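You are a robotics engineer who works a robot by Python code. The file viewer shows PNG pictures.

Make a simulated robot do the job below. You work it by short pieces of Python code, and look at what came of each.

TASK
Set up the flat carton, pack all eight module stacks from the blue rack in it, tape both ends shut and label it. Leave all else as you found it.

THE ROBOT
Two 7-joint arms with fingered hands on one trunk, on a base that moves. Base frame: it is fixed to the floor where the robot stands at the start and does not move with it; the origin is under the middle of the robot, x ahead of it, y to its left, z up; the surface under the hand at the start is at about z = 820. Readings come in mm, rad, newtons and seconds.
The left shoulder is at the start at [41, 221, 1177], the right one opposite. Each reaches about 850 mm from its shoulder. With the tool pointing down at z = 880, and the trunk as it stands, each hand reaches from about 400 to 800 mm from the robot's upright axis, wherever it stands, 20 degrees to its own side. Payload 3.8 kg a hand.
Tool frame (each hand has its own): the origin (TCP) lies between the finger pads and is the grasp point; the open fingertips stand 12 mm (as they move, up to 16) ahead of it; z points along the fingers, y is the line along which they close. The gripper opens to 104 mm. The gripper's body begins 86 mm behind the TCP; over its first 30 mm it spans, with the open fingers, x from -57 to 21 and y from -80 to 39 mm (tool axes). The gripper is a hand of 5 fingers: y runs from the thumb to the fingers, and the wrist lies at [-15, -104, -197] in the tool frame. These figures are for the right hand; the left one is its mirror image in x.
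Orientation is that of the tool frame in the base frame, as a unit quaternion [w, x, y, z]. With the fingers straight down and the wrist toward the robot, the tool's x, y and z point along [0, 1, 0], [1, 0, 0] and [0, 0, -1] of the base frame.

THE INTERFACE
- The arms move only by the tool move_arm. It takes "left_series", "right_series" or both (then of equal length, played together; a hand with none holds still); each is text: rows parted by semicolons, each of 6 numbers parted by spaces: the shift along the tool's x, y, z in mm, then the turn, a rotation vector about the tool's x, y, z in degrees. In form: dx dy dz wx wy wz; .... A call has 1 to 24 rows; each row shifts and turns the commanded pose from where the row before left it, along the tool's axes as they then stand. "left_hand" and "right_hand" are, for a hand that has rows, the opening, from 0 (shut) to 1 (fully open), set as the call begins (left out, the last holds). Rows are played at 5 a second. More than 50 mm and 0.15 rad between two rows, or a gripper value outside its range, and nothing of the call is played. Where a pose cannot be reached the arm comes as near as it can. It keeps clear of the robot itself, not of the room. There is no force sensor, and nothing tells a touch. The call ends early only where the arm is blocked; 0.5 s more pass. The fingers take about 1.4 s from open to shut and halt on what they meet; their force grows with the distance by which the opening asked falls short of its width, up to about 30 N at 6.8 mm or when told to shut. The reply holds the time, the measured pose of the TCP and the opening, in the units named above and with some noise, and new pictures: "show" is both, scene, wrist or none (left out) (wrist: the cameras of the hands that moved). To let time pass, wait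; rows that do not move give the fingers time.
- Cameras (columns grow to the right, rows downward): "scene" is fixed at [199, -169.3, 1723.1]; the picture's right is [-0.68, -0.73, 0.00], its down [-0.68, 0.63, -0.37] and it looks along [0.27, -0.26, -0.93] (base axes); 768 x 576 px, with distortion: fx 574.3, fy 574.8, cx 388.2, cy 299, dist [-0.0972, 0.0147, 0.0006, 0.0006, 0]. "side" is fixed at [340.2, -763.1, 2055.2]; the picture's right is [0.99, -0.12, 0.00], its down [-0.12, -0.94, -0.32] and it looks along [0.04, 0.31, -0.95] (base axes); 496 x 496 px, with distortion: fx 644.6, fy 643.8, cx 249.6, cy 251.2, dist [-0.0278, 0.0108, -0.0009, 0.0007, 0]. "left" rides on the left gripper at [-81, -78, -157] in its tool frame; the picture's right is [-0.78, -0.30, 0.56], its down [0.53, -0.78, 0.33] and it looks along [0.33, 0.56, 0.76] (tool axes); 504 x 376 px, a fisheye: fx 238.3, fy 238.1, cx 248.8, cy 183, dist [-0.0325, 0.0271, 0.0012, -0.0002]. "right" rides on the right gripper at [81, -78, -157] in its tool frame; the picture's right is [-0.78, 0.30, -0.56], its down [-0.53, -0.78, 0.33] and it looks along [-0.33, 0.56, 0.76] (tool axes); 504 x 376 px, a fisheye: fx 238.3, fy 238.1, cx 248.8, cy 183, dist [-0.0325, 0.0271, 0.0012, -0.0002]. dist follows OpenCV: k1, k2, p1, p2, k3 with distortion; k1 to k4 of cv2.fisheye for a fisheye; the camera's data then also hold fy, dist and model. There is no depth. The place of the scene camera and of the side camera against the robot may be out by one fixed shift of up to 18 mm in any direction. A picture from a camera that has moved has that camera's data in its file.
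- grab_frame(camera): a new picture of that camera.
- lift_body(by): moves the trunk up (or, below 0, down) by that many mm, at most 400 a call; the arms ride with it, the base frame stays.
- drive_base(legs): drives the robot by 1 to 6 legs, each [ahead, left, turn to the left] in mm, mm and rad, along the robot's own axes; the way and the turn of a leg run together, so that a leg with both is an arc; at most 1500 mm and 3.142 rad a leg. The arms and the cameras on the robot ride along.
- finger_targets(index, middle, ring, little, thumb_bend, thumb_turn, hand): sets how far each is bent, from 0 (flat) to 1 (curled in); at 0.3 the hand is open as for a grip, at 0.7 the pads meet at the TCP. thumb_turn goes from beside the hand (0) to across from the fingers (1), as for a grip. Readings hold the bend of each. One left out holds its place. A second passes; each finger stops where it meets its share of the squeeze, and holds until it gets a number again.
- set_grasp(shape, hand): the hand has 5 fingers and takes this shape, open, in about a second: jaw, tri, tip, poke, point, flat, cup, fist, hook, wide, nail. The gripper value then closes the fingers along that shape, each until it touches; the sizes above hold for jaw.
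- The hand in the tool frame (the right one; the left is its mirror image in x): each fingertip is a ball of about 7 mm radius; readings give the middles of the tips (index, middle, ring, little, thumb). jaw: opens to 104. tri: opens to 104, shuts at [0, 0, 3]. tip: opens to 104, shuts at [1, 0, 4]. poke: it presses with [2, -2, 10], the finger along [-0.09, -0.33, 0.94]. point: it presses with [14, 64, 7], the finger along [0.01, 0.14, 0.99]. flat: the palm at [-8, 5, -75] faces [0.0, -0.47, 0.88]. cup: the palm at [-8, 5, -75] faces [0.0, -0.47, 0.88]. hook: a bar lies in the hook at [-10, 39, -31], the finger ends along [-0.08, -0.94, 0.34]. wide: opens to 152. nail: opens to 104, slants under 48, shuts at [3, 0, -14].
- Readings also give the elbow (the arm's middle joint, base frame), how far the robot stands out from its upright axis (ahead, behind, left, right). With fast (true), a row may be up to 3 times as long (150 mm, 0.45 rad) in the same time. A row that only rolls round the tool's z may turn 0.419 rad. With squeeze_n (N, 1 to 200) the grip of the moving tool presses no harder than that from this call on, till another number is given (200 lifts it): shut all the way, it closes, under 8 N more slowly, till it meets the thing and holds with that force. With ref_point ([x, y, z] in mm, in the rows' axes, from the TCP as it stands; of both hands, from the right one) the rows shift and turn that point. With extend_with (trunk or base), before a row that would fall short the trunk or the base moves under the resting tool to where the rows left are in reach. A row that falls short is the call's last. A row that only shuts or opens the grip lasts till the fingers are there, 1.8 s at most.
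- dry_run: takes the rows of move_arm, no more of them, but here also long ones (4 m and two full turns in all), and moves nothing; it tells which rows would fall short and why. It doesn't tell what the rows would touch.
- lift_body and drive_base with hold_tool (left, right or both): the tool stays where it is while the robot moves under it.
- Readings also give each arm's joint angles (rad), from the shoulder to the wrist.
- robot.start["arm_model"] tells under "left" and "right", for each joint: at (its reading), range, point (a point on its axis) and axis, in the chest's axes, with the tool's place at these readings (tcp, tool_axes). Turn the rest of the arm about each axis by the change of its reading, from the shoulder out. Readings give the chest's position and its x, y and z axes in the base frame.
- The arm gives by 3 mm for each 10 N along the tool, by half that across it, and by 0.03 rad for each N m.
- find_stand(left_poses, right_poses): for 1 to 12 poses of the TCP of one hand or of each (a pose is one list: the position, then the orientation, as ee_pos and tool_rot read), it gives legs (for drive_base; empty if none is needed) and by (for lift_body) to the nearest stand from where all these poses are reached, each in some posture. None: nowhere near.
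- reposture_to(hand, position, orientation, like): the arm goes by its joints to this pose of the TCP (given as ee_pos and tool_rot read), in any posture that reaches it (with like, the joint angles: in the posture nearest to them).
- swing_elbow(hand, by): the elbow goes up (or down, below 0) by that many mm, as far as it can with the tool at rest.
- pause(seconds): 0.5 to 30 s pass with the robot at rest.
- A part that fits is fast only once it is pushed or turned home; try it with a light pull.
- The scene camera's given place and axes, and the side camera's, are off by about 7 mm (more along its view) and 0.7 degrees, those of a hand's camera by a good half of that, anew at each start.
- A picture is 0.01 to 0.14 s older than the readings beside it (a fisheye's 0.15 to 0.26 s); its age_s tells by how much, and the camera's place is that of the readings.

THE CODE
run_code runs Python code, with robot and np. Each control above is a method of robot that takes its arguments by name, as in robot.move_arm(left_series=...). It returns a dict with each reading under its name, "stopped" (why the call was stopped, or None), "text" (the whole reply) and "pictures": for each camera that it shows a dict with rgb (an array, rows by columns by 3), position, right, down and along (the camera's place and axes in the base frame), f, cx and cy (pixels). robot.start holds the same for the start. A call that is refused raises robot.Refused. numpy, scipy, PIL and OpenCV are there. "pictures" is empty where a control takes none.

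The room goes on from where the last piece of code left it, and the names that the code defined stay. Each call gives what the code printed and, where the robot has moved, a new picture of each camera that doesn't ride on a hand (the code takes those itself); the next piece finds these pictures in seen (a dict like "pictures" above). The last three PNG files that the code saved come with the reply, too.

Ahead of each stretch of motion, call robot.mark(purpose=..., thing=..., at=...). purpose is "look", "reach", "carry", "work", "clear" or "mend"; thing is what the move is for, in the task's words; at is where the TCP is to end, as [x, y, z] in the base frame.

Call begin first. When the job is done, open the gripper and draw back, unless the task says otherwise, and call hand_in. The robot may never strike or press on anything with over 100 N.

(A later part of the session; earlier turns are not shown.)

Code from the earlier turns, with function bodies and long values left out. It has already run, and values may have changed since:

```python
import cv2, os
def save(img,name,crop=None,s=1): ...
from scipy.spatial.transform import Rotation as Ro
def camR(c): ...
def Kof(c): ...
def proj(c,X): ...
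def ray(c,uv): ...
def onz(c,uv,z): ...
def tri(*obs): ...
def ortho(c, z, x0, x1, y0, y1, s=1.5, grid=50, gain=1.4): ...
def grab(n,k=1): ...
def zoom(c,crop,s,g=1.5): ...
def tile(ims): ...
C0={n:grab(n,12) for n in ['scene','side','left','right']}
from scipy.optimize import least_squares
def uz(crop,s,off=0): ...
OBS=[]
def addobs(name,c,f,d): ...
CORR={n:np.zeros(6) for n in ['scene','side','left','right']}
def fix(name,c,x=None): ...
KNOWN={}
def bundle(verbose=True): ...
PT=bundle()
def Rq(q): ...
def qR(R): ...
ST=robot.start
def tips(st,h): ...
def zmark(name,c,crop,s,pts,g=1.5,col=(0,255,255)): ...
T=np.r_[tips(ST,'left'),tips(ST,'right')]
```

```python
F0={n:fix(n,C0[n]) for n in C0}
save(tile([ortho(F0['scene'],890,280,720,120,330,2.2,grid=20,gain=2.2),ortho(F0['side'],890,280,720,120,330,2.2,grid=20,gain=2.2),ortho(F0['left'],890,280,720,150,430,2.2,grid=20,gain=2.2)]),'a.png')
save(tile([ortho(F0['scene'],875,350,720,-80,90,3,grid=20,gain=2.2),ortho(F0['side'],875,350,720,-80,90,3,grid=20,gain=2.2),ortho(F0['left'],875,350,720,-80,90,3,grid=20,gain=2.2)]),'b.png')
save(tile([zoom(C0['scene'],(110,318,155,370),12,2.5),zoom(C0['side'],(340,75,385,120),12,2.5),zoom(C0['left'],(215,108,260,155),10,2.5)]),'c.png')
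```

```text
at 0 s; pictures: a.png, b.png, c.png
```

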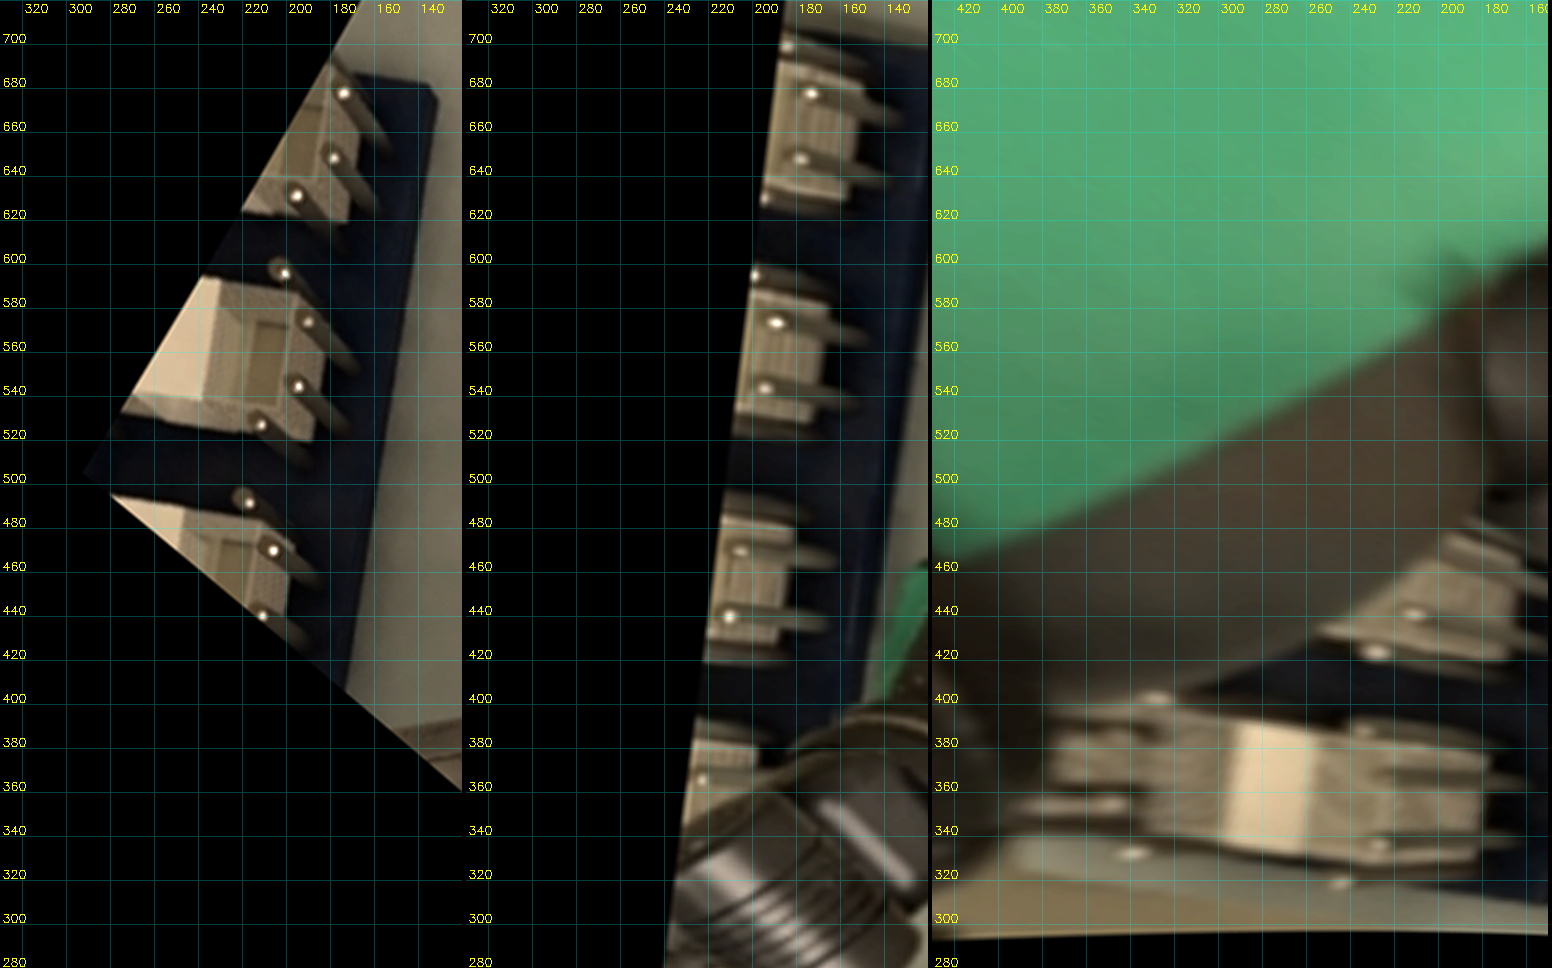

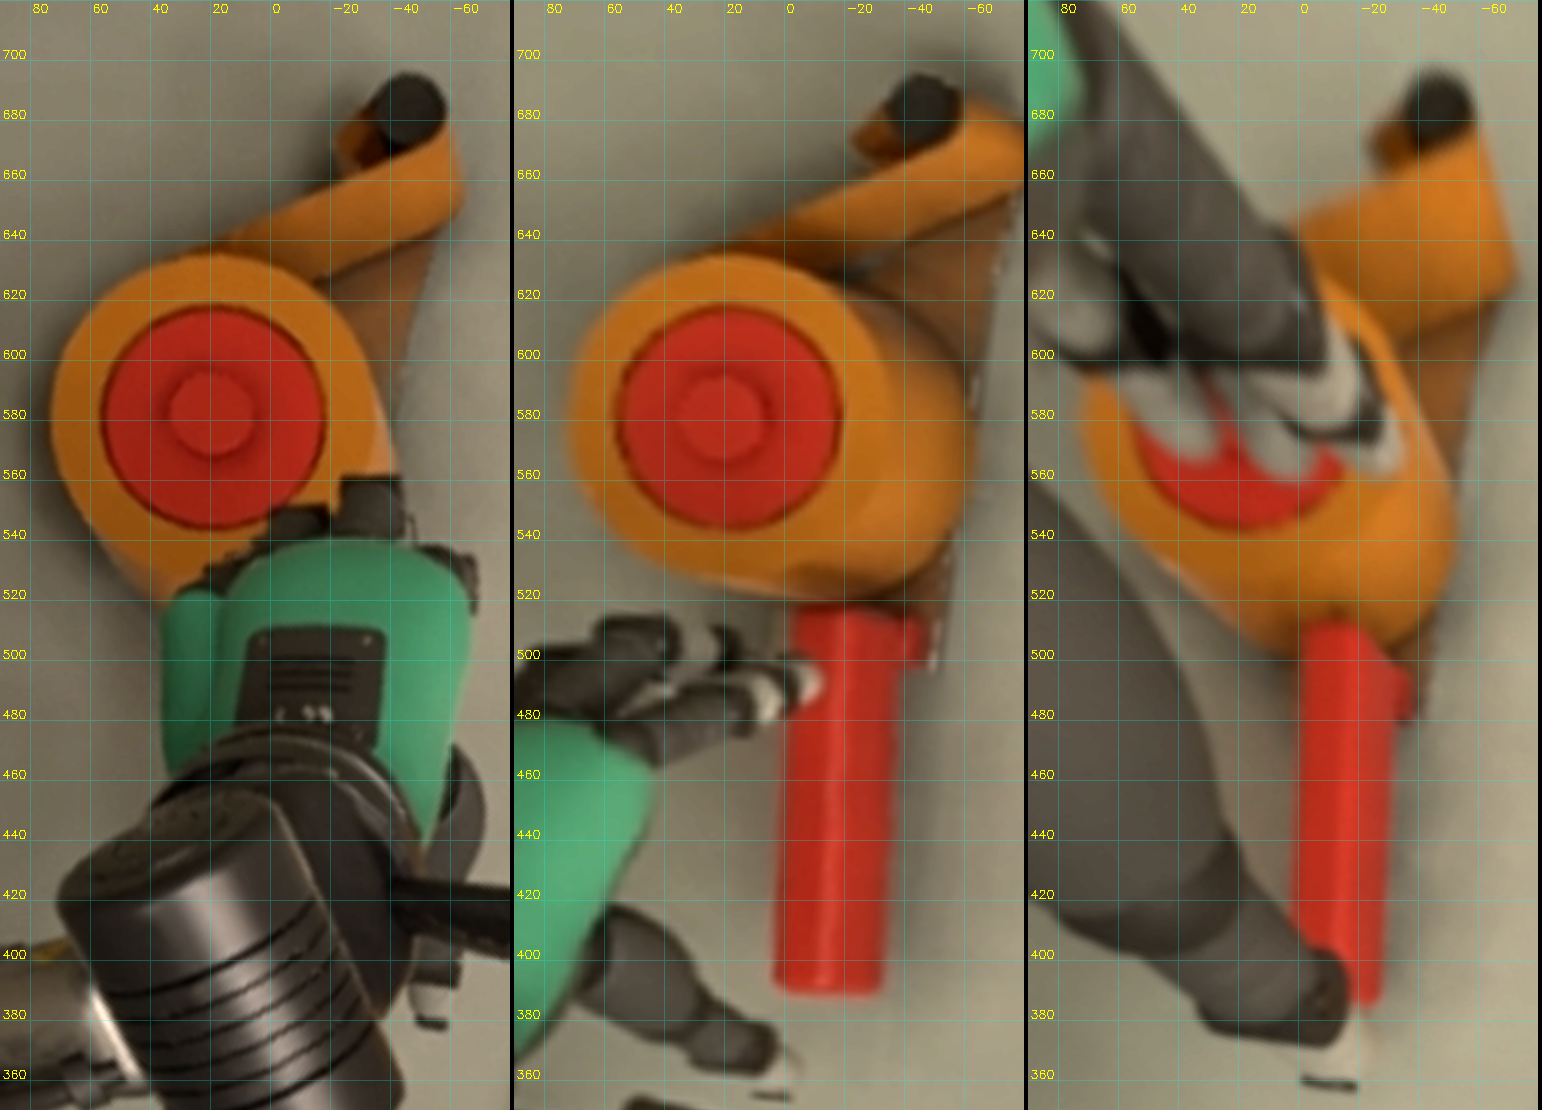

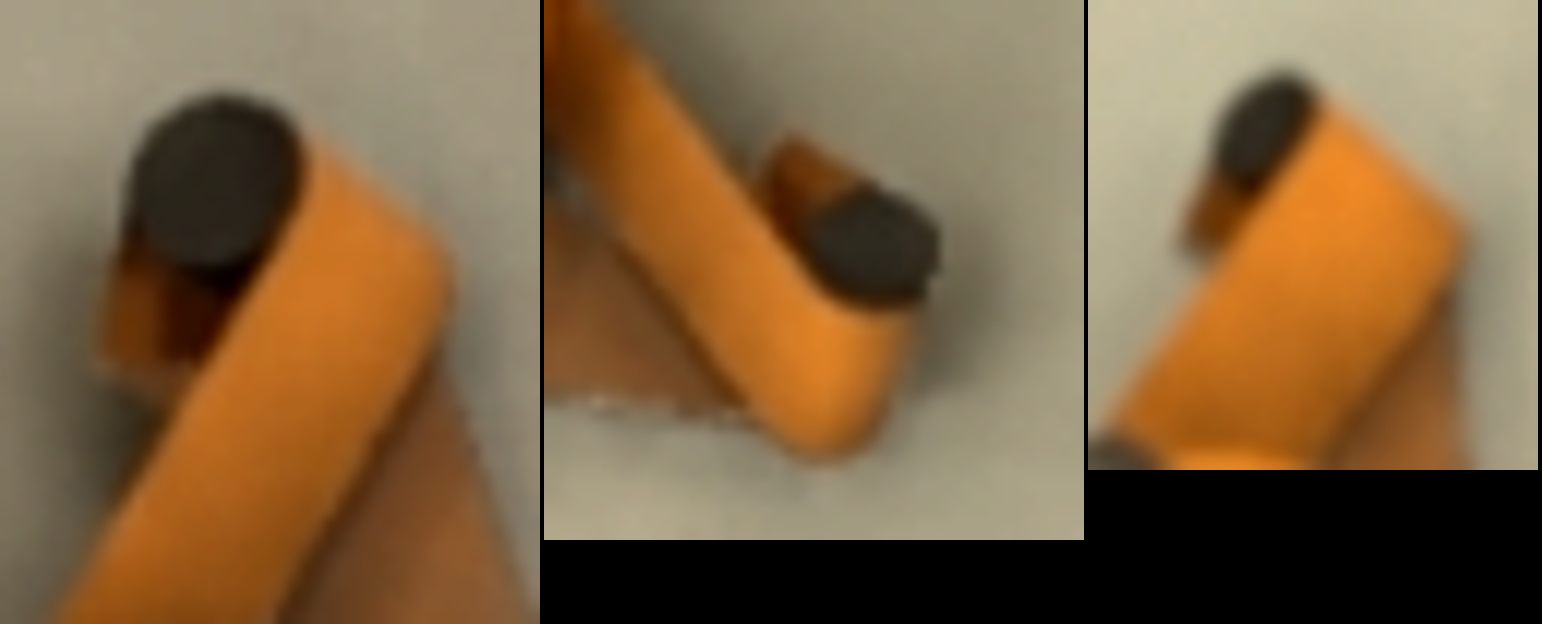

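```python
AM=robot.start['arm_model']
def rotm(a,t):
    K=np.array([[0,-a[2],a[1]],[a[2],0,-a[0]],[-a[1],a[0],0]]);return np.eye(3)+np.sin(t)*K+(1-np.cos(t))*K@K
ARM={}
for h in AM:
    m=AM[h];ax=np.array(m['axis']);ax/=np.linalg.norm(ax,axis=1)[:,None]
    u,s,vt=np.linalg.svd(np.array(m['tool_axes']).T)
    ARM[h]=dict(q0=np.array(m['at']),lim=np.array(m['range']),pt=np.array(m['point']),ax=ax,tcp=np.array(m['tcp']),R=u@vt)
def fk(h,q):
    m=ARM[h];R=np.eye(3);t=np.zeros(3);P=[];A=[]
    for i in range(7):
        P.append(R@m['pt'][i]+t);A.append(R@m['ax'][i])
        r=rotm(m['ax'][i],q[i]-m['q0'][i]);t=t+R@(m['pt'][i]-r@m['pt'][i]);R=R@r
    return R@m['tcp']+t,R@m['R'],np.array(P),np.array(A)
def Rz(d): return rotm(np.array([0,0,1.]),np.radians(d))
def Rax(a,d): a=np.array(a,float);return rotm(a/np.linalg.norm(a),np.radians(d))
def chest_of(st): return np.array(st['chest position']),np.array(st['chest axes']).T
CH0=chest_of(robot.start)
def chest_at(x,y,hd,dz=0): return np.array([x,y,0])+Rz(hd)@np.array([-2.6,0.6,1181.4+dz]),Rz(hd)@CH0[1]
def rv(R): return Ro.from_matrix(R).as_rotvec()
def ik(h,p,R,ch,q,it=60,cen=0.03):
    m=ARM[h];p=ch[1].T@(np.array(p)-ch[0]);R=ch[1].T@R;q=np.array(q,float);mid=m['lim'].mean(1);hw=(m['lim'][:,1]-m['lim'][:,0])/2
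    for k in range(it):
        t,Rt,P,A=fk(h,q);e=np.r_[(p-t)/300,rv(R@Rt.T)]
        J=np.vstack([np.cross(A,t-P).T/300,A.T]);Jp=J.T@np.linalg.inv(J@J.T+1e-3*np.eye(6))
        g=-((q-mid)/hw)**5*(cen*10 if k<it-8 else 0)
        dq=Jp@e+(np.eye(7)-Jp@J)@g;dq*=min(1,0.35/(abs(dq).max()+1e-9))
        q=np.clip(q+dq,m['lim'][:,0],m['lim'][:,1])
    t,Rt,P,A=fk(h,q);err=np.linalg.norm(p-t)+300*np.linalg.norm(rv(R@Rt.T))
    return q,err,(np.minimum(q-m['lim'][:,0],m['lim'][:,1]-q)).min(),ch[0]+ch[1]@P[3]
def ikall(h,p,R,ch,n=14,seed=0):
    rg=np.random.default_rng(seed);m=ARM[h];out=[]
    for i in range(n):
        r=ik(h,p,R,ch,rg.uniform(m['lim'][:,0],m['lim'][:,1]),70)
        if r[1]<3 and not any(abs(r[0]-o[0]).max()<0.35 for o in out): out.append(r)
    return sorted(out,key=lambda r:-r[2])
def showik(h,p,R,ch,n=14):
    o=ikall(h,p,R,ch,n)
    if not o: print('   none')
    for r in o[:3]: print('  ',h,np.round(r[0],2).tolist(),'margin %.2f'%r[2],'elbow',r[3].round())
def unit(v): v=np.array(v,float);return v/np.linalg.norm(v)
def Ryz(y,z):
    z=unit(z);y=np.array(y,float);y=unit(y-z*(y@z));return np.c_[np.cross(y,z),y,z]
for h in ARM:
    t,R,P,A=fk(h,ST[h+'_joint angles']);print(CH0[0]+CH0[1]@t,ST[h+'_ee_pos'])
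UP=np.array([0,0,1.]);ZT=821.
hd=np.degrees(np.arctan2(*(PT['A']+PT['C']-PT['F']-PT['D'])[[1,0]]));print('carton heading',hd, np.degrees(np.arctan2(*(PT['A']+PT['F']-PT['C']-PT['D'])[[1,0]]))-90)
fw=Rz(-23.3)@[1,0,0];lf=Rz(-23.3)@[0,1,0]
mid=(PT['G']+PT['H'])/2;LF=mid+179.5*lf;RF=mid-261*lf;print(LF,RF,(PT['I']+PT['J'])/2,(PT['C']+PT['D'])/2)
s,c=np.sin(np.radians(32)),np.cos(np.radians(32))
RL1=Ryz(lf*c-UP*s,-lf*s-UP*c)
s,c=np.sin(np.radians(10)),np.cos(np.radians(10))
RR1=Ryz(lf*c-UP*s,-lf*s-UP*c)
for bx,by,bh in [(4,-1,0),(-40,-150,-23)]:
    ch=chest_at(bx,by,bh);print('base',bx,by,bh)
    showik('left',LF,RL1,ch);showik('left',LF-lf*260+UP*260,RL1,ch);showik('right',RF-lf*105+UP*30,RR1,ch)
    ctr=RF+lf*90+UP*125
    print(' hold');showik('left',ctr+lf*100,Ryz(-UP,-lf),ch);showik('left',ctr+lf*100+UP*30,Ryz(fw,-lf),ch);showik('right',ctr-lf*100,Ryz(-UP,lf),ch);showik('right',ctr-lf*100+UP*30,Ryz(fw,lf),ch)
```

```text
[423.9 -72.3 991.4] [423.9, -71.7, 990.7]
[ 311.7 -462.2  938.9] [312.3, -462.8, 938.6]
carton heading -23.338582005187135 -23.263806365476
[ 464.3 -128.   832.7] [ 290.1 -532.5  832.7] [ 464.7 -129.8  825.6] [ 291.7 -529.7  832.4]
base 4 -1 0
   left [1.54, -0.02, -1.76, 1.21, -1.7, 1.41, -0.71] margin 0.38 elbow [ 329.  187. 1130.]
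   left [1.1, -0.06, -1.17, 1.21, 0.8, -1.77, 2.26] margin 0.24 elbow [ 289.  175. 1028.]
   none
   right [1.03, 1.85, -1.46, 1.33, -0.76, 1.24, 1.2] margin 0.72 elbow [   1. -510. 1212.]
   right [0.63, 1.88, -1.22, 1.33, -0.58, 1.18, 1.11] margin 0.69 elbow [  19. -508. 1236.]
   right [1.97, 0.6, 2.04, 1.33, 1.24, 1.51, 0.19] margin 0.50 elbow [ 262. -408. 1228.]
 hold
   left [1.28, -0.21, -1.42, 1.07, -1.3, 0.94, -0.97] margin 0.19 elbow [ 300.  132. 1073.]
   left [1.11, -0.02, -1.59, 1.4, 1.93, 0.16, 0.66] margin 0.38 elbow [ 286.  184. 1020.]
   left [1.29, -0.04, -1.78, 1.4, -1.23, -0.31, -2.25] margin 0.36 elbow [ 307.  179. 1062.]
   left [0.83, -0.06, -1.3, 1.4, -2.05, 0.1, -1.98] margin 0.34 elbow [239. 175. 965.]
   right [1.17, 1.89, -1.65, 1.29, -0.35, 1.49, -2.12] margin 0.52 elbow [ -15. -508. 1206.]
   right [2.63, 0.99, 2.18, 1.29, 0.62, 1.57, -2.73] margin 0.27 elbow [ 136. -479. 1282.]
   right [-0.68, 1.03, 0.97, 1.29, -1.05, 1.8, -1.75] margin 0.20 elbow [ -38. -484. 1074.]
   right [0.18, 1.9, -1.41, 1.42, -2.08, -1.6, -1.04] margin 0.41 elbow [  41. -507. 1243.]
   right [-0.22, 0.5, 1.18, 1.42, 2.07, -1.61, 0.17] margin 0.40 elbow [ -27. -384.  943.]
   right [2.6, 1.14, 2.11, 1.42, -1.78, -1.83, -1.13] margin 0.17 elbow [ 113. -498. 1246.]
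base -40 -150 -23
   left [1.27, 1.02, -1.44, 1.85, -1.89, 1.49, -0.73] margin 0.52 elbow [ 324.  189. 1110.]
   left [0.47, -0.4, 0.32, 1.85, 2.52, 1.99, -2.06] margin 0.00 elbow [ 152. -105.  932.]
   left [2.18, 0.26, -1.77, 1.51, -1.12, 1.63, -0.38] margin 0.38 elbow [ 336.  -17. 1310.]
   right [0.97, 1.18, -0.96, 1.59, -1.38, 1.36, 1.86] margin 0.65 elbow [ -90. -651. 1102.]
   right [0.81, 1.12, -0.75, 1.59, 1.68, -1.44, -1.27] margin 0.57 elbow [ -90. -644. 1081.]
   right [-0.82, 2.23, 0.33, 1.59, -0.5, 0.87, 1.47] margin 0.33 elbow [ -27. -639. 1266.]
 hold
   left [0.85, 0.71, -0.9, 1.84, -1.5, 1.07, -0.82] margin 0.67 elbow [ 308.  131. 1015.]
   left [1.33, 0.85, -1.49, 1.84, -1.14, 0.75, -0.92] margin 0.67 elbow [ 346.  144. 1106.]
   left [0.44, 0.77, -0.82, 2.03, -1.93, 0.08, -2.02] margin 0.49 elbow [239. 175. 971.]
   left [0.76, 0.9, -1.19, 2.03, 1.8, 0.15, 0.7] margin 0.49 elbow [ 284.  184. 1023.]
   right [1.19, 1.34, -1.33, 1.64, -0.74, 1.19, -1.57] margin 0.82 elbow [-120. -657. 1139.]
   right [0.61, 1.22, -0.6, 1.64, -0.97, 1.33, -1.45] margin 0.68 elbow [-126. -644. 1087.]
   right [-0.78, 2.06, 0.32, 1.64, -0.12, 1.02, -1.98] margin 0.37 elbow [ -70. -652. 1247.]
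   right [0.02, 0.36, 0.39, 1.82, 1.84, -1.21, 0.31] margin 0.69 elbow [-133. -472.  906.]
   right [-0.78, 2.07, 0.0, 1.82, -2.0, -1.06, -1.25] margin 0.37 elbow [ -76. -653. 1242.]
   right [-0.79, 1.99, 0.06, 1.82, 1.05, 1.0, 1.93] margin 0.36 elbow [ -93. -656. 1229.]
at 0 s; pictures: none, as the robot has not moved
```

```python
from scipy.interpolate import PchipInterpolator, CubicSpline
from scipy.spatial.transform import Slerp
CMD={h:(np.array(ST[h+'_ee_pos']),Rq(ST[h+'_tool_rot'])) for h in ARM}
def pose(h,st=None): st=st or ST;return np.array(st[h+'_ee_pos']),Rq(st[h+'_tool_rot'])
def sync(*hs):
    for h in hs or ARM: CMD[h]=pose(h)
def dense(p0R0,wps,blend=25,v=45,w=0.135):
    # straight legs with rounded corners; returns dense poses and their cost in rows
    W=[p0R0]+[(np.array(p,float),R) for p,R in wps]
    cost=[max(np.linalg.norm(b[0]-a[0])/v,np.linalg.norm(rv(a[1].T@b[1]))/w,1e-3) for a,b in zip(W,W[1:])]
    s=np.r_[0,np.cumsum(cost)];N=max(int(s[-1]*20),20);t=np.linspace(0,s[-1],N)
    P=np.c_[[np.interp(t,s,[x[0][k] for x in W]) for k in range(3)]].T
    Q=Slerp(s,Ro.from_matrix(np.array([x[1] for x in W])))(t).as_quat()
    for i in range(1,N):
        if Q[i]@Q[i-1]<0: Q[i]*=-1
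    k=int(blend/v*N/s[-1]) if len(W)>2 else 0
    if k>0:
        P2=P.copy();Q2=Q.copy()
        for i in range(N):
            j=min(k,i,N-1-i);P2[i]=P[i-j:i+j+1].mean(0);Q2[i]=Q[i-j:i+j+1].mean(0)
        P,Q=P2,Q2
    Rs=Ro.from_quat(Q);c=np.maximum(np.linalg.norm(np.diff(P,axis=0),axis=1)/v,(Rs[:-1].inv()*Rs[1:]).magnitude()/w)+1e-7
    return P,Rs,np.r_[0,np.cumsum(c)]
def sample(D,n,ease=True):
    P,Rs,c=D;inc=np.ones(n)
    if ease and n>=4: inc[0]=.6;inc[-1]=.45
    t=np.minimum(np.cumsum(inc)/inc.sum()*c[-1],c[-1])
    return list(zip(np.c_[[np.interp(t,c,P[:,k]) for k in range(3)]].T,Slerp(c,Rs)(t).as_matrix()))
def plan(left=None,right=None,n=None,blend=25,v=45,w=0.135,start=None):
    D={h:dense((start or CMD)[h],x,blend,v,w) for h,x in(('left',left),('right',right)) if x}
    m=max(d[2][-1] for d in D.values());m=int(np.ceil(m+(0.96 if m>3 else 0)));n=max(n or 1,m)
    return {h:sample(d,n) for h,d in D.items()}
def rows(p0R0,poses):
    p,R=p0R0;out=[]
    for q,S in poses:
        out.append(' '.join('%.3f'%x for x in np.r_[R.T@(q-p),np.degrees(rv(R.T@S))]));p,R=q,S
    return '; '.join(out)
def dry(pl):
    n=len(next(iter(pl.values())));idx=list(range(n)) if n<=24 else sorted(set(np.linspace(0,n-1,24).round().astype(int)))
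    r=robot.dry_run(**{h+'_series':rows(CMD[h],[x[i] for i in idx]) for h,x in pl.items()});print('dry n=%d:'%n,r['text'][:900]);return r
def report(hs=('left','right')):
    for h in hs:
        p,R=pose(h);print(h,'tcp',p,'err',p-CMD[h][0],'rot',np.degrees(rv(R@CMD[h][1].T)),'w',ST[h+'_width'],'q',np.round(ST[h+'_joint angles'],2).tolist())
def upd(r):
    global ST
    ST=r
    if r.get('stopped'): print('STOPPED:',r['stopped'])
    return r
def play(pl,lh=None,rh=None,quiet=False,**kw):
    n=len(next(iter(pl.values())));k=int(np.ceil(n/24));cuts=np.linspace(0,n,k+1).round().astype(int)
    for a,b in zip(cuts,cuts[1:]):
        args={h+'_series':rows(CMD[h],x[a:b]) for h,x in pl.items()}
        if a==0:
            if lh is not None: args['left_hand']=float(lh)
            if rh is not None: args['right_hand']=float(rh)
        r=upd(robot.move_arm(**args,**kw))
        for h,x in pl.items(): CMD[h]=x[b-1]
        if r.get('stopped'): print(r['text'][:700]);report(pl.keys());raise RuntimeError('stopped')
    if not quiet: report(pl.keys())
    return r
def go(left=None,right=None,lh=None,rh=None,n=None,blend=25,v=45,w=0.135,quiet=False,**kw):
    return play(plan(left,right,n,blend,v,w),lh,rh,quiet,**kw)
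def track(h,poses,q=None,ch=None,show=4):
    q=np.array(ST[h+'_joint angles']) if q is None else q;ch=ch or chest_of(ST);worst=9;we=0;big=0
    for i,(p,R) in enumerate(poses):
        q2,e,mg,el=ik(h,p,R,ch,q,22,0.01);big=max(big,abs(q2-q).max());q=q2;worst=min(worst,mg);we=max(we,e)
        if show and (i%show==show-1 or i==len(poses)-1): print('  ',i,np.round(q,2).tolist(),'e %.0f m %.2f'%(e,mg),el.round())
    print(h,'worst margin %.2f err %.0f step %.2f'%(worst,we,big));return q
def mark(p,t,at): robot.mark(purpose=p,thing=t,at=[round(float(x),1) for x in at])
def at(pt,R,off): return (np.array(pt,float)-R@np.array(off,float),R)
LF=np.array([464.9,-127.5,ZT]);RF=np.array([290.3,-532.3,ZT])
TL=np.array([5,12,4.]);TRf=np.array([-11,106,-19.])
pl=plan(left=[at(LF+lf*22+UP*45,RL1,TL)],right=[at(RF-lf*25+UP*50,RR1,TRf)])
dry(pl);ql=track('left',pl['left']);qr=track('right',pl['right'])
st={h:pl[h][-1] for h in pl}
p2=plan(left=[at(LF+UP*8,RL1,TL),at(LF+UP*260-lf*40,RL1,TL),(LF+UP*200+lf*30,Ryz(-UP,-lf)),(LF+UP*130,Ryz(-UP,-lf)),(LF+UP*160,Ryz(fw,-lf))],right=[at(RF+UP*8,RR1,TRf),at(RF+lf*260+UP*8,RR1,TRf),(RF+lf*180+UP*130,Ryz(fw,lf)),(RF+lf*260+UP*130,Ryz(-UP,lf)),(RF+lf*260+UP*160,Ryz(fw,lf))],start=st)
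track('left',p2['left'],ql);track('right',p2['right'],qr)
```

```text
dry n=11: every row is in reach
left fingertips at the last pose, as now bent (base frame): [[500.0, -75.0, 843.0], [484.0, -68.0, 841.0], [470.0, -59.0, 844.0], [459.0, -46.0, 862.0], [455.0, -164.0, 906.0]]
right fingertips at the last pose, as now bent (base frame): [[244.0, -595.0, 858.0], [260.0, -601.0, 857.0], [276.0, -607.0, 860.0], [290.0, -611.0, 880.0], [204.0, -703.0, 879.0]]
   3 [1.56, 0.17, -1.51, 1.72, 1.01, -1.73, 1.92] e 0 m 0.28 [ 332.  242. 1145.]
   7 [1.6, 0.08, -1.64, 1.43, 1.3, -1.58, 2.25] e 0 m 0.43 [ 333.  215. 1153.]
   10 [1.53, 0.03, -1.62, 1.25, 1.39, -1.54, 2.4] e 0 m 0.44 [ 330.  201. 1133.]
left worst margin 0.07 err 0 step 0.20
   3 [0.19, 2.38, -1.1, 1.97, 0.38, 0.54, 1.18] e 0 m 0.19 [  39. -442. 1371.]
   7 [0.21, 2.13, -1.11, 1.54, -0.05, 0.93, 1.05] e 0 m 0.44 [  41. -483. 1310.]
   10 [0.17, 1.97, -1.05, 1.27, -0.25, 1.17, 0.88] e 0 m 0.60 [  50. -501. 1267.]
right worst margin 0.05 err 0 step 0.20
   3 [1.58, -0.05, -1.59, 1.22, 1.43, -1.59, 2.44] e 0 m 0.36 [ 330.  178. 1149.]
   7 [1.85, -0.09, -1.62, 1.19, 1.7, -1.64, 2.44] e 0 m 0.31 [ 325.  164. 1225.]
   11 [2.01, -0.07, -1.61, 1.14, 1.9, -1.64, 2.38] e 0 m 0.33 [ 315.  170. 1269.]
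   15 [1.83, 0.17, -1.52, 1.32, 1.92, -1.46, 2.32] e 0 m 0.54 [ 330.  242. 1222.]
   19 [1.58, 0.34, -1.36, 1.39, 1.95, -1.36, 2.18] e 0 m 0.65 [ 325.  292. 1154.]
   23 [1.27, 0.39, -1.15, 1.36, 1.98, -1.32, 1.97] e 0 m 0.68 [ 303.  308. 1078.]
   27 [1.09, 0.36, -1.09, 1.4, 1.8, -1.19, 1.84] e 0 m 0.76 [ 284.  300. 1032.]
   31 [0.97, 0.41, -1.0, 1.54, 1.66, -1.04, 1.66] e 0 m 0.81 [ 262.  314. 1008.]
   35 [0.84, 0.42, -0.91, 1.63, 1.57, -0.9, 1.42] e 0 m 0.82 [238. 319. 983.]
   39 [0.7, 0.4, -0.81, 1.66, 1.56, -0.77, 1.09] e 0 m 0.80 [213. 313. 958.]
   43 [0.57, 0.31, -0.68, 1.64, 1.65, -0.73, 0.64] e 0 m 0.71 [186. 292. 932.]
   46 [0.49, 0.22, -0.59, 1.6, 1.72, -0.76, 0.33] e 0 m 0.62 [171. 268. 919.]
left worst margin 0.26 err 0 step 0.13
   3 [0.13, 1.99, -0.89, 1.7, -0.4, 0.8, 1.18] e 0 m 0.58 [  58. -497. 1275.]
   7 [-0.09, 1.93, -0.49, 1.91, -0.6, 0.66, 1.68] e 0 m 0.60 [  84. -499. 1260.]
   11 [0.1, 1.83, -0.69, 1.74, -0.17, 0.88, 1.66] e 0 m 0.74 [  64. -508. 1234.]
   15 [0.16, 1.81, -0.89, 1.67, 0.29, 1.01, 1.68] e 0 m 0.76 [  57. -511. 1224.]
   19 [0.18, 1.82, -1.07, 1.75, 0.75, 1.09, 1.7] e 0 m 0.74 [  51. -511. 1226.]
   23 [0.2, 1.88, -1.2, 1.97, 1.15, 1.09, 1.77] e 0 m 0.55 [  46. -508. 1241.]
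   27 [0.08, 2.06, -1.01, 2.11, 1.12, 0.8, 2.3] e 0 m 0.40 [  60. -491. 1292.]
   31 [-0.32, 2.37, -0.69, 2.12, 1.09, 0.85, 2.95] e 0 m 0.05 [ 143. -437. 1348.]
   35 [-0.53, 2.57, -0.62, 2.1, 1.2, 1.05, 3.0] e 56 m 0.00 [ 201. -395. 1352.]
   39 [-0.12, 2.22, -0.74, 2.21, 1.22, 0.7, 2.54] e 0 m 0.30 [  99. -465. 1329.]
   43 [0.15, 1.98, -0.98, 2.21, 1.33, 0.79, 1.84] e 0 m 0.30 [  54. -499. 1271.]
   46 [0.21, 1.86, -1.06, 2.15, 1.3, 0.95, 1.54] e 0 m 0.36 [  49. -508. 1238.]
right worst margin 0.00 err 99 step 0.19
at 0 s; pictures: scene, side
```

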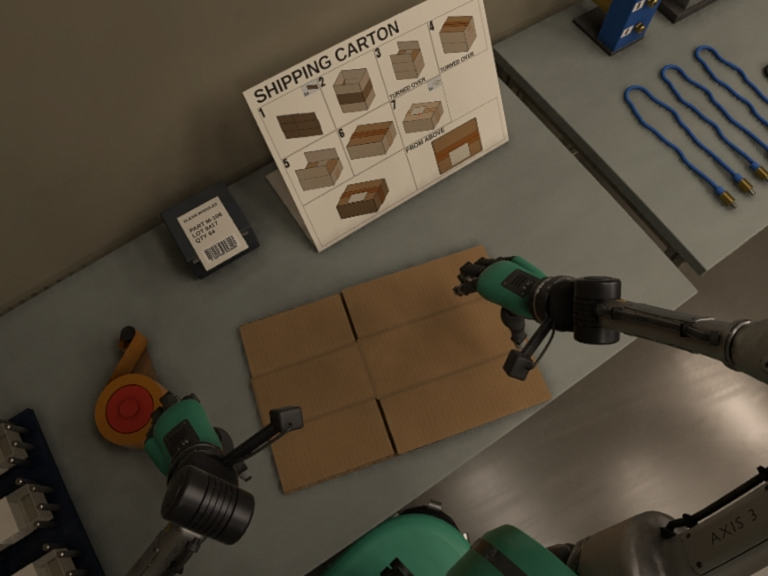

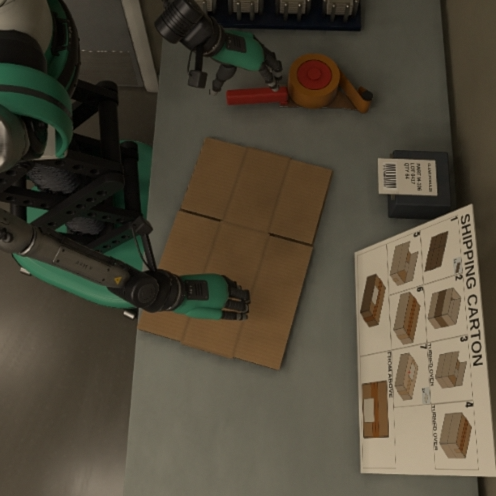

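```python
mark('reach','the folded edges of the flat carton',pl['left'][-1][0])
upd(robot.set_grasp(shape='flat',hand='right'));print(ST['right_fingertips'],ST['right_bend'])
play(pl,lh=0.1)
print(ST['left_fingertips'],ST['left_bend']);print(ST['right_fingertips'],ST['right_bend'])
print(tips(ST,'left'),tips(ST,'right'),ST['chest position'],ST['robot x, y, heading'])
def look(k=3,names=('scene','side','left','right')):
    global C,F
    C={n:grab(n,k) for n in names};F={n:fix(n,C[n]) for n in names}
look(6);C1=C
save(tile([zoom(C['left'],(0,0,504,376),1.55),zoom(C['right'],(0,0,504,376),1.55)]),'a.png')
save(zoom(C['side'],(110,0,400,440),3),'b.png')
```

```text
[[10.7, 95.0, -21.8], [-10.5, 102.7, -16.7], [-32.3, 94.3, -21.2], [-52.5, 72.1, -32.0], [49.1, 51.3, -43.5]] [0.0, 0.03, 0.03, 0.05, 0.32, 0.08]
left tcp [ 474.4 -117.9  876.3] err [-0.6 -1.2  0.5] rot [-0.   0.5  0.1] w 11.5 q [1.28, 0.0, -1.29, 1.25, 1.05, -1.75, 2.32]
right tcp [ 227.1 -650.6  868.8] err [-0.6 -0.8 -1.9] rot [0.1 0.  0.1] w 96.0 q [-0.25, 2.09, -0.95, 1.27, 0.14, 1.16, 0.66]
[[-6.0, 11.4, 4.1], [10.4, 11.8, 3.9], [26.8, 13.5, 0.4], [41.1, 14.9, -12.2], [0.1, -12.7, 2.4]] [0.66, 0.66, 0.66, 0.66, 0.65, 1.0]
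[[11.9, 95.2, -24.9], [-9.9, 105.6, -20.4], [-32.5, 98.4, -23.3], [-54.0, 73.8, -32.9], [41.0, 56.9, -46.3]] [0.0, 0.0, 0.0, 0.02, 0.7, 0.0]
[[ 482.8 -113.4  866.7]
 [ 467.9 -106.5  866.8]
 [ 454.1  -97.   869. ]
 [ 444.2  -84.2  879. ]
 [ 469.6 -128.9  881. ]] [[ 254.8 -555.8  876.9]
 [ 278.5 -555.6  870.6]
 [ 296.7 -570.6  874.7]
 [ 307.6 -599.8  888.4]
 [ 214.6 -575.6  904.6]] [1.5, -0.3, 1181.0] [3.9, -0.9, -0.003]
at 4 s; pictures: scene, side, a.png, b.png
```

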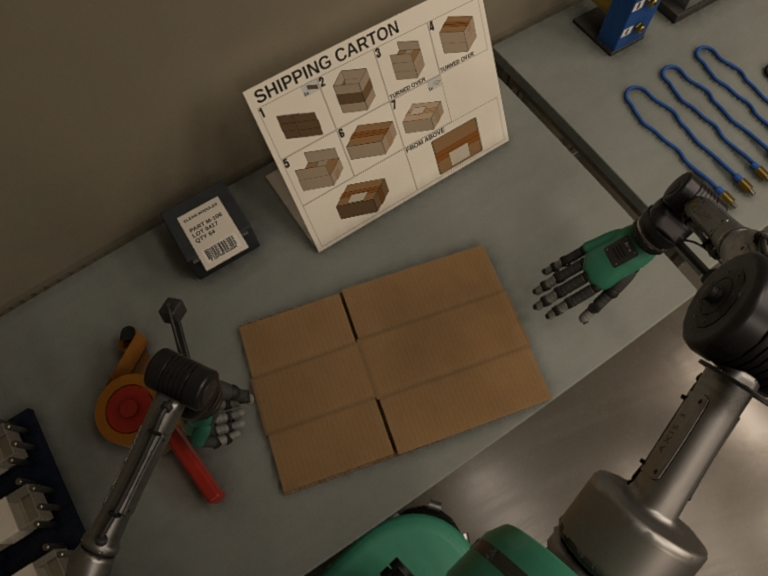

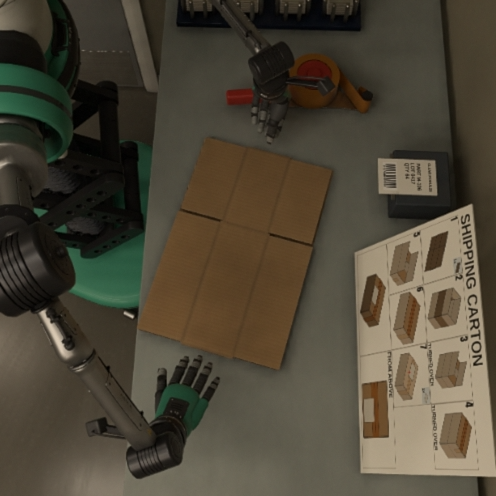

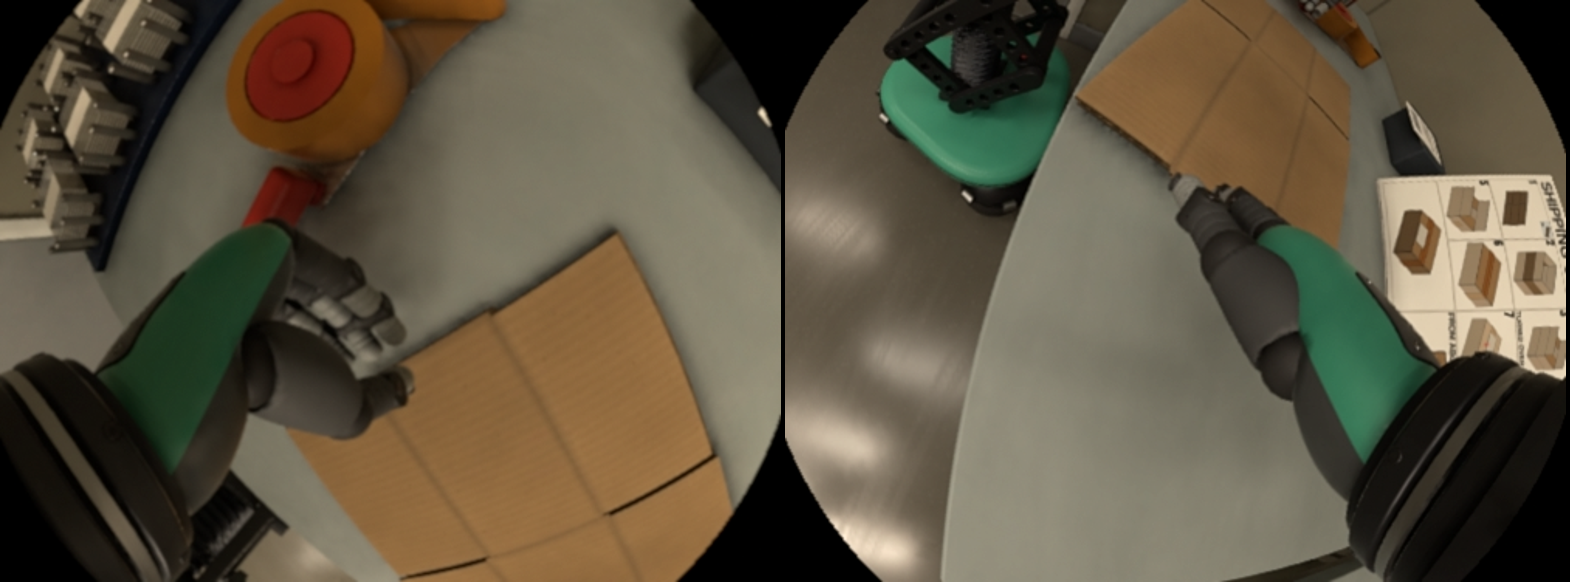

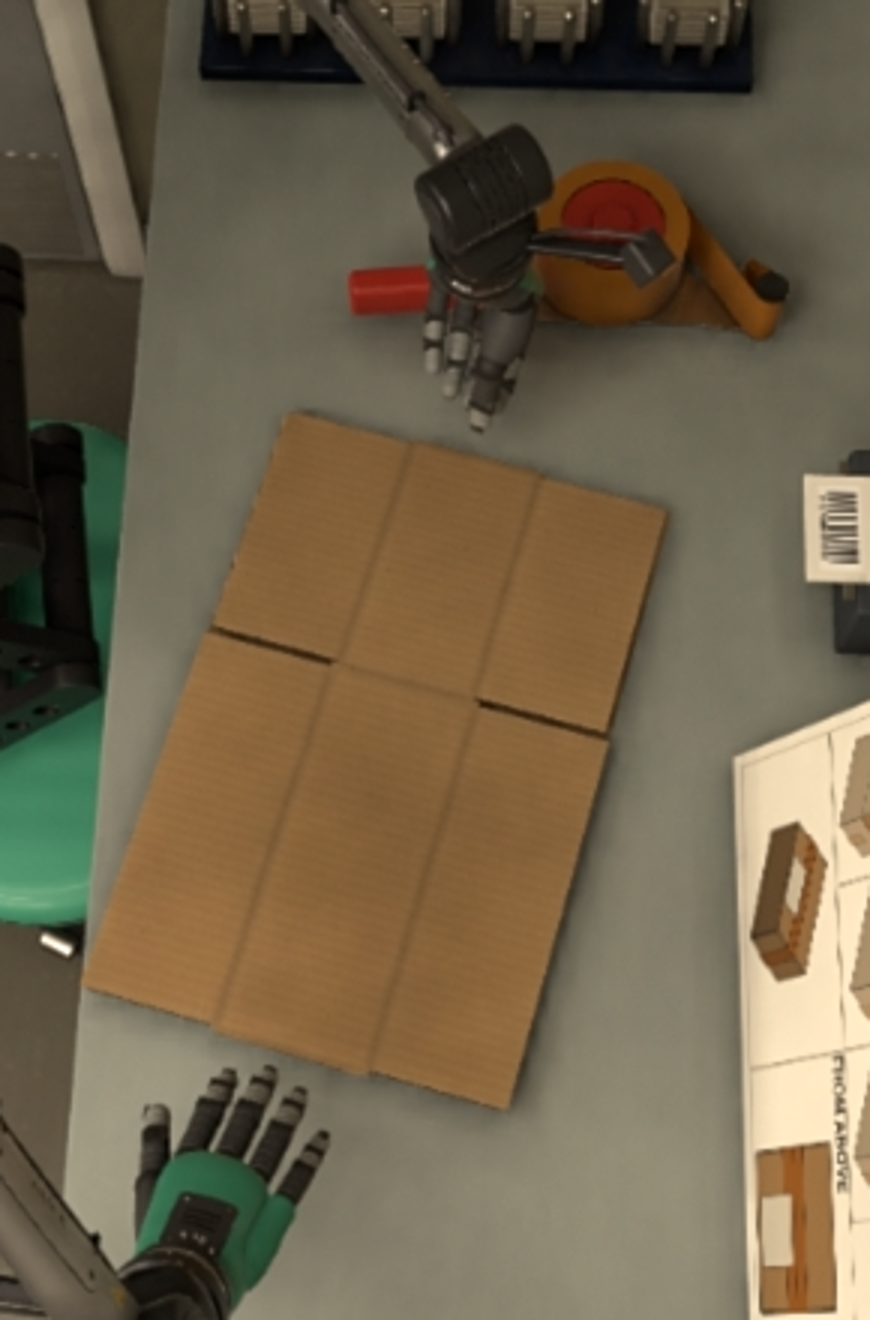

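```python
C1={n:grab(n,10) for n in ['left','right','scene','side']}
save(zoom(C1['right'],(170,0,470,200),5,1.7),'a.png')
save(zoom(C1['left'],(230,120,504,376),5,1.7),'b.png')
save(zoom(C1['left'],(0,0,280,190),5.5,2),'c.png')
```

```text
at 4 s; pictures: a.png, b.png, c.png
```

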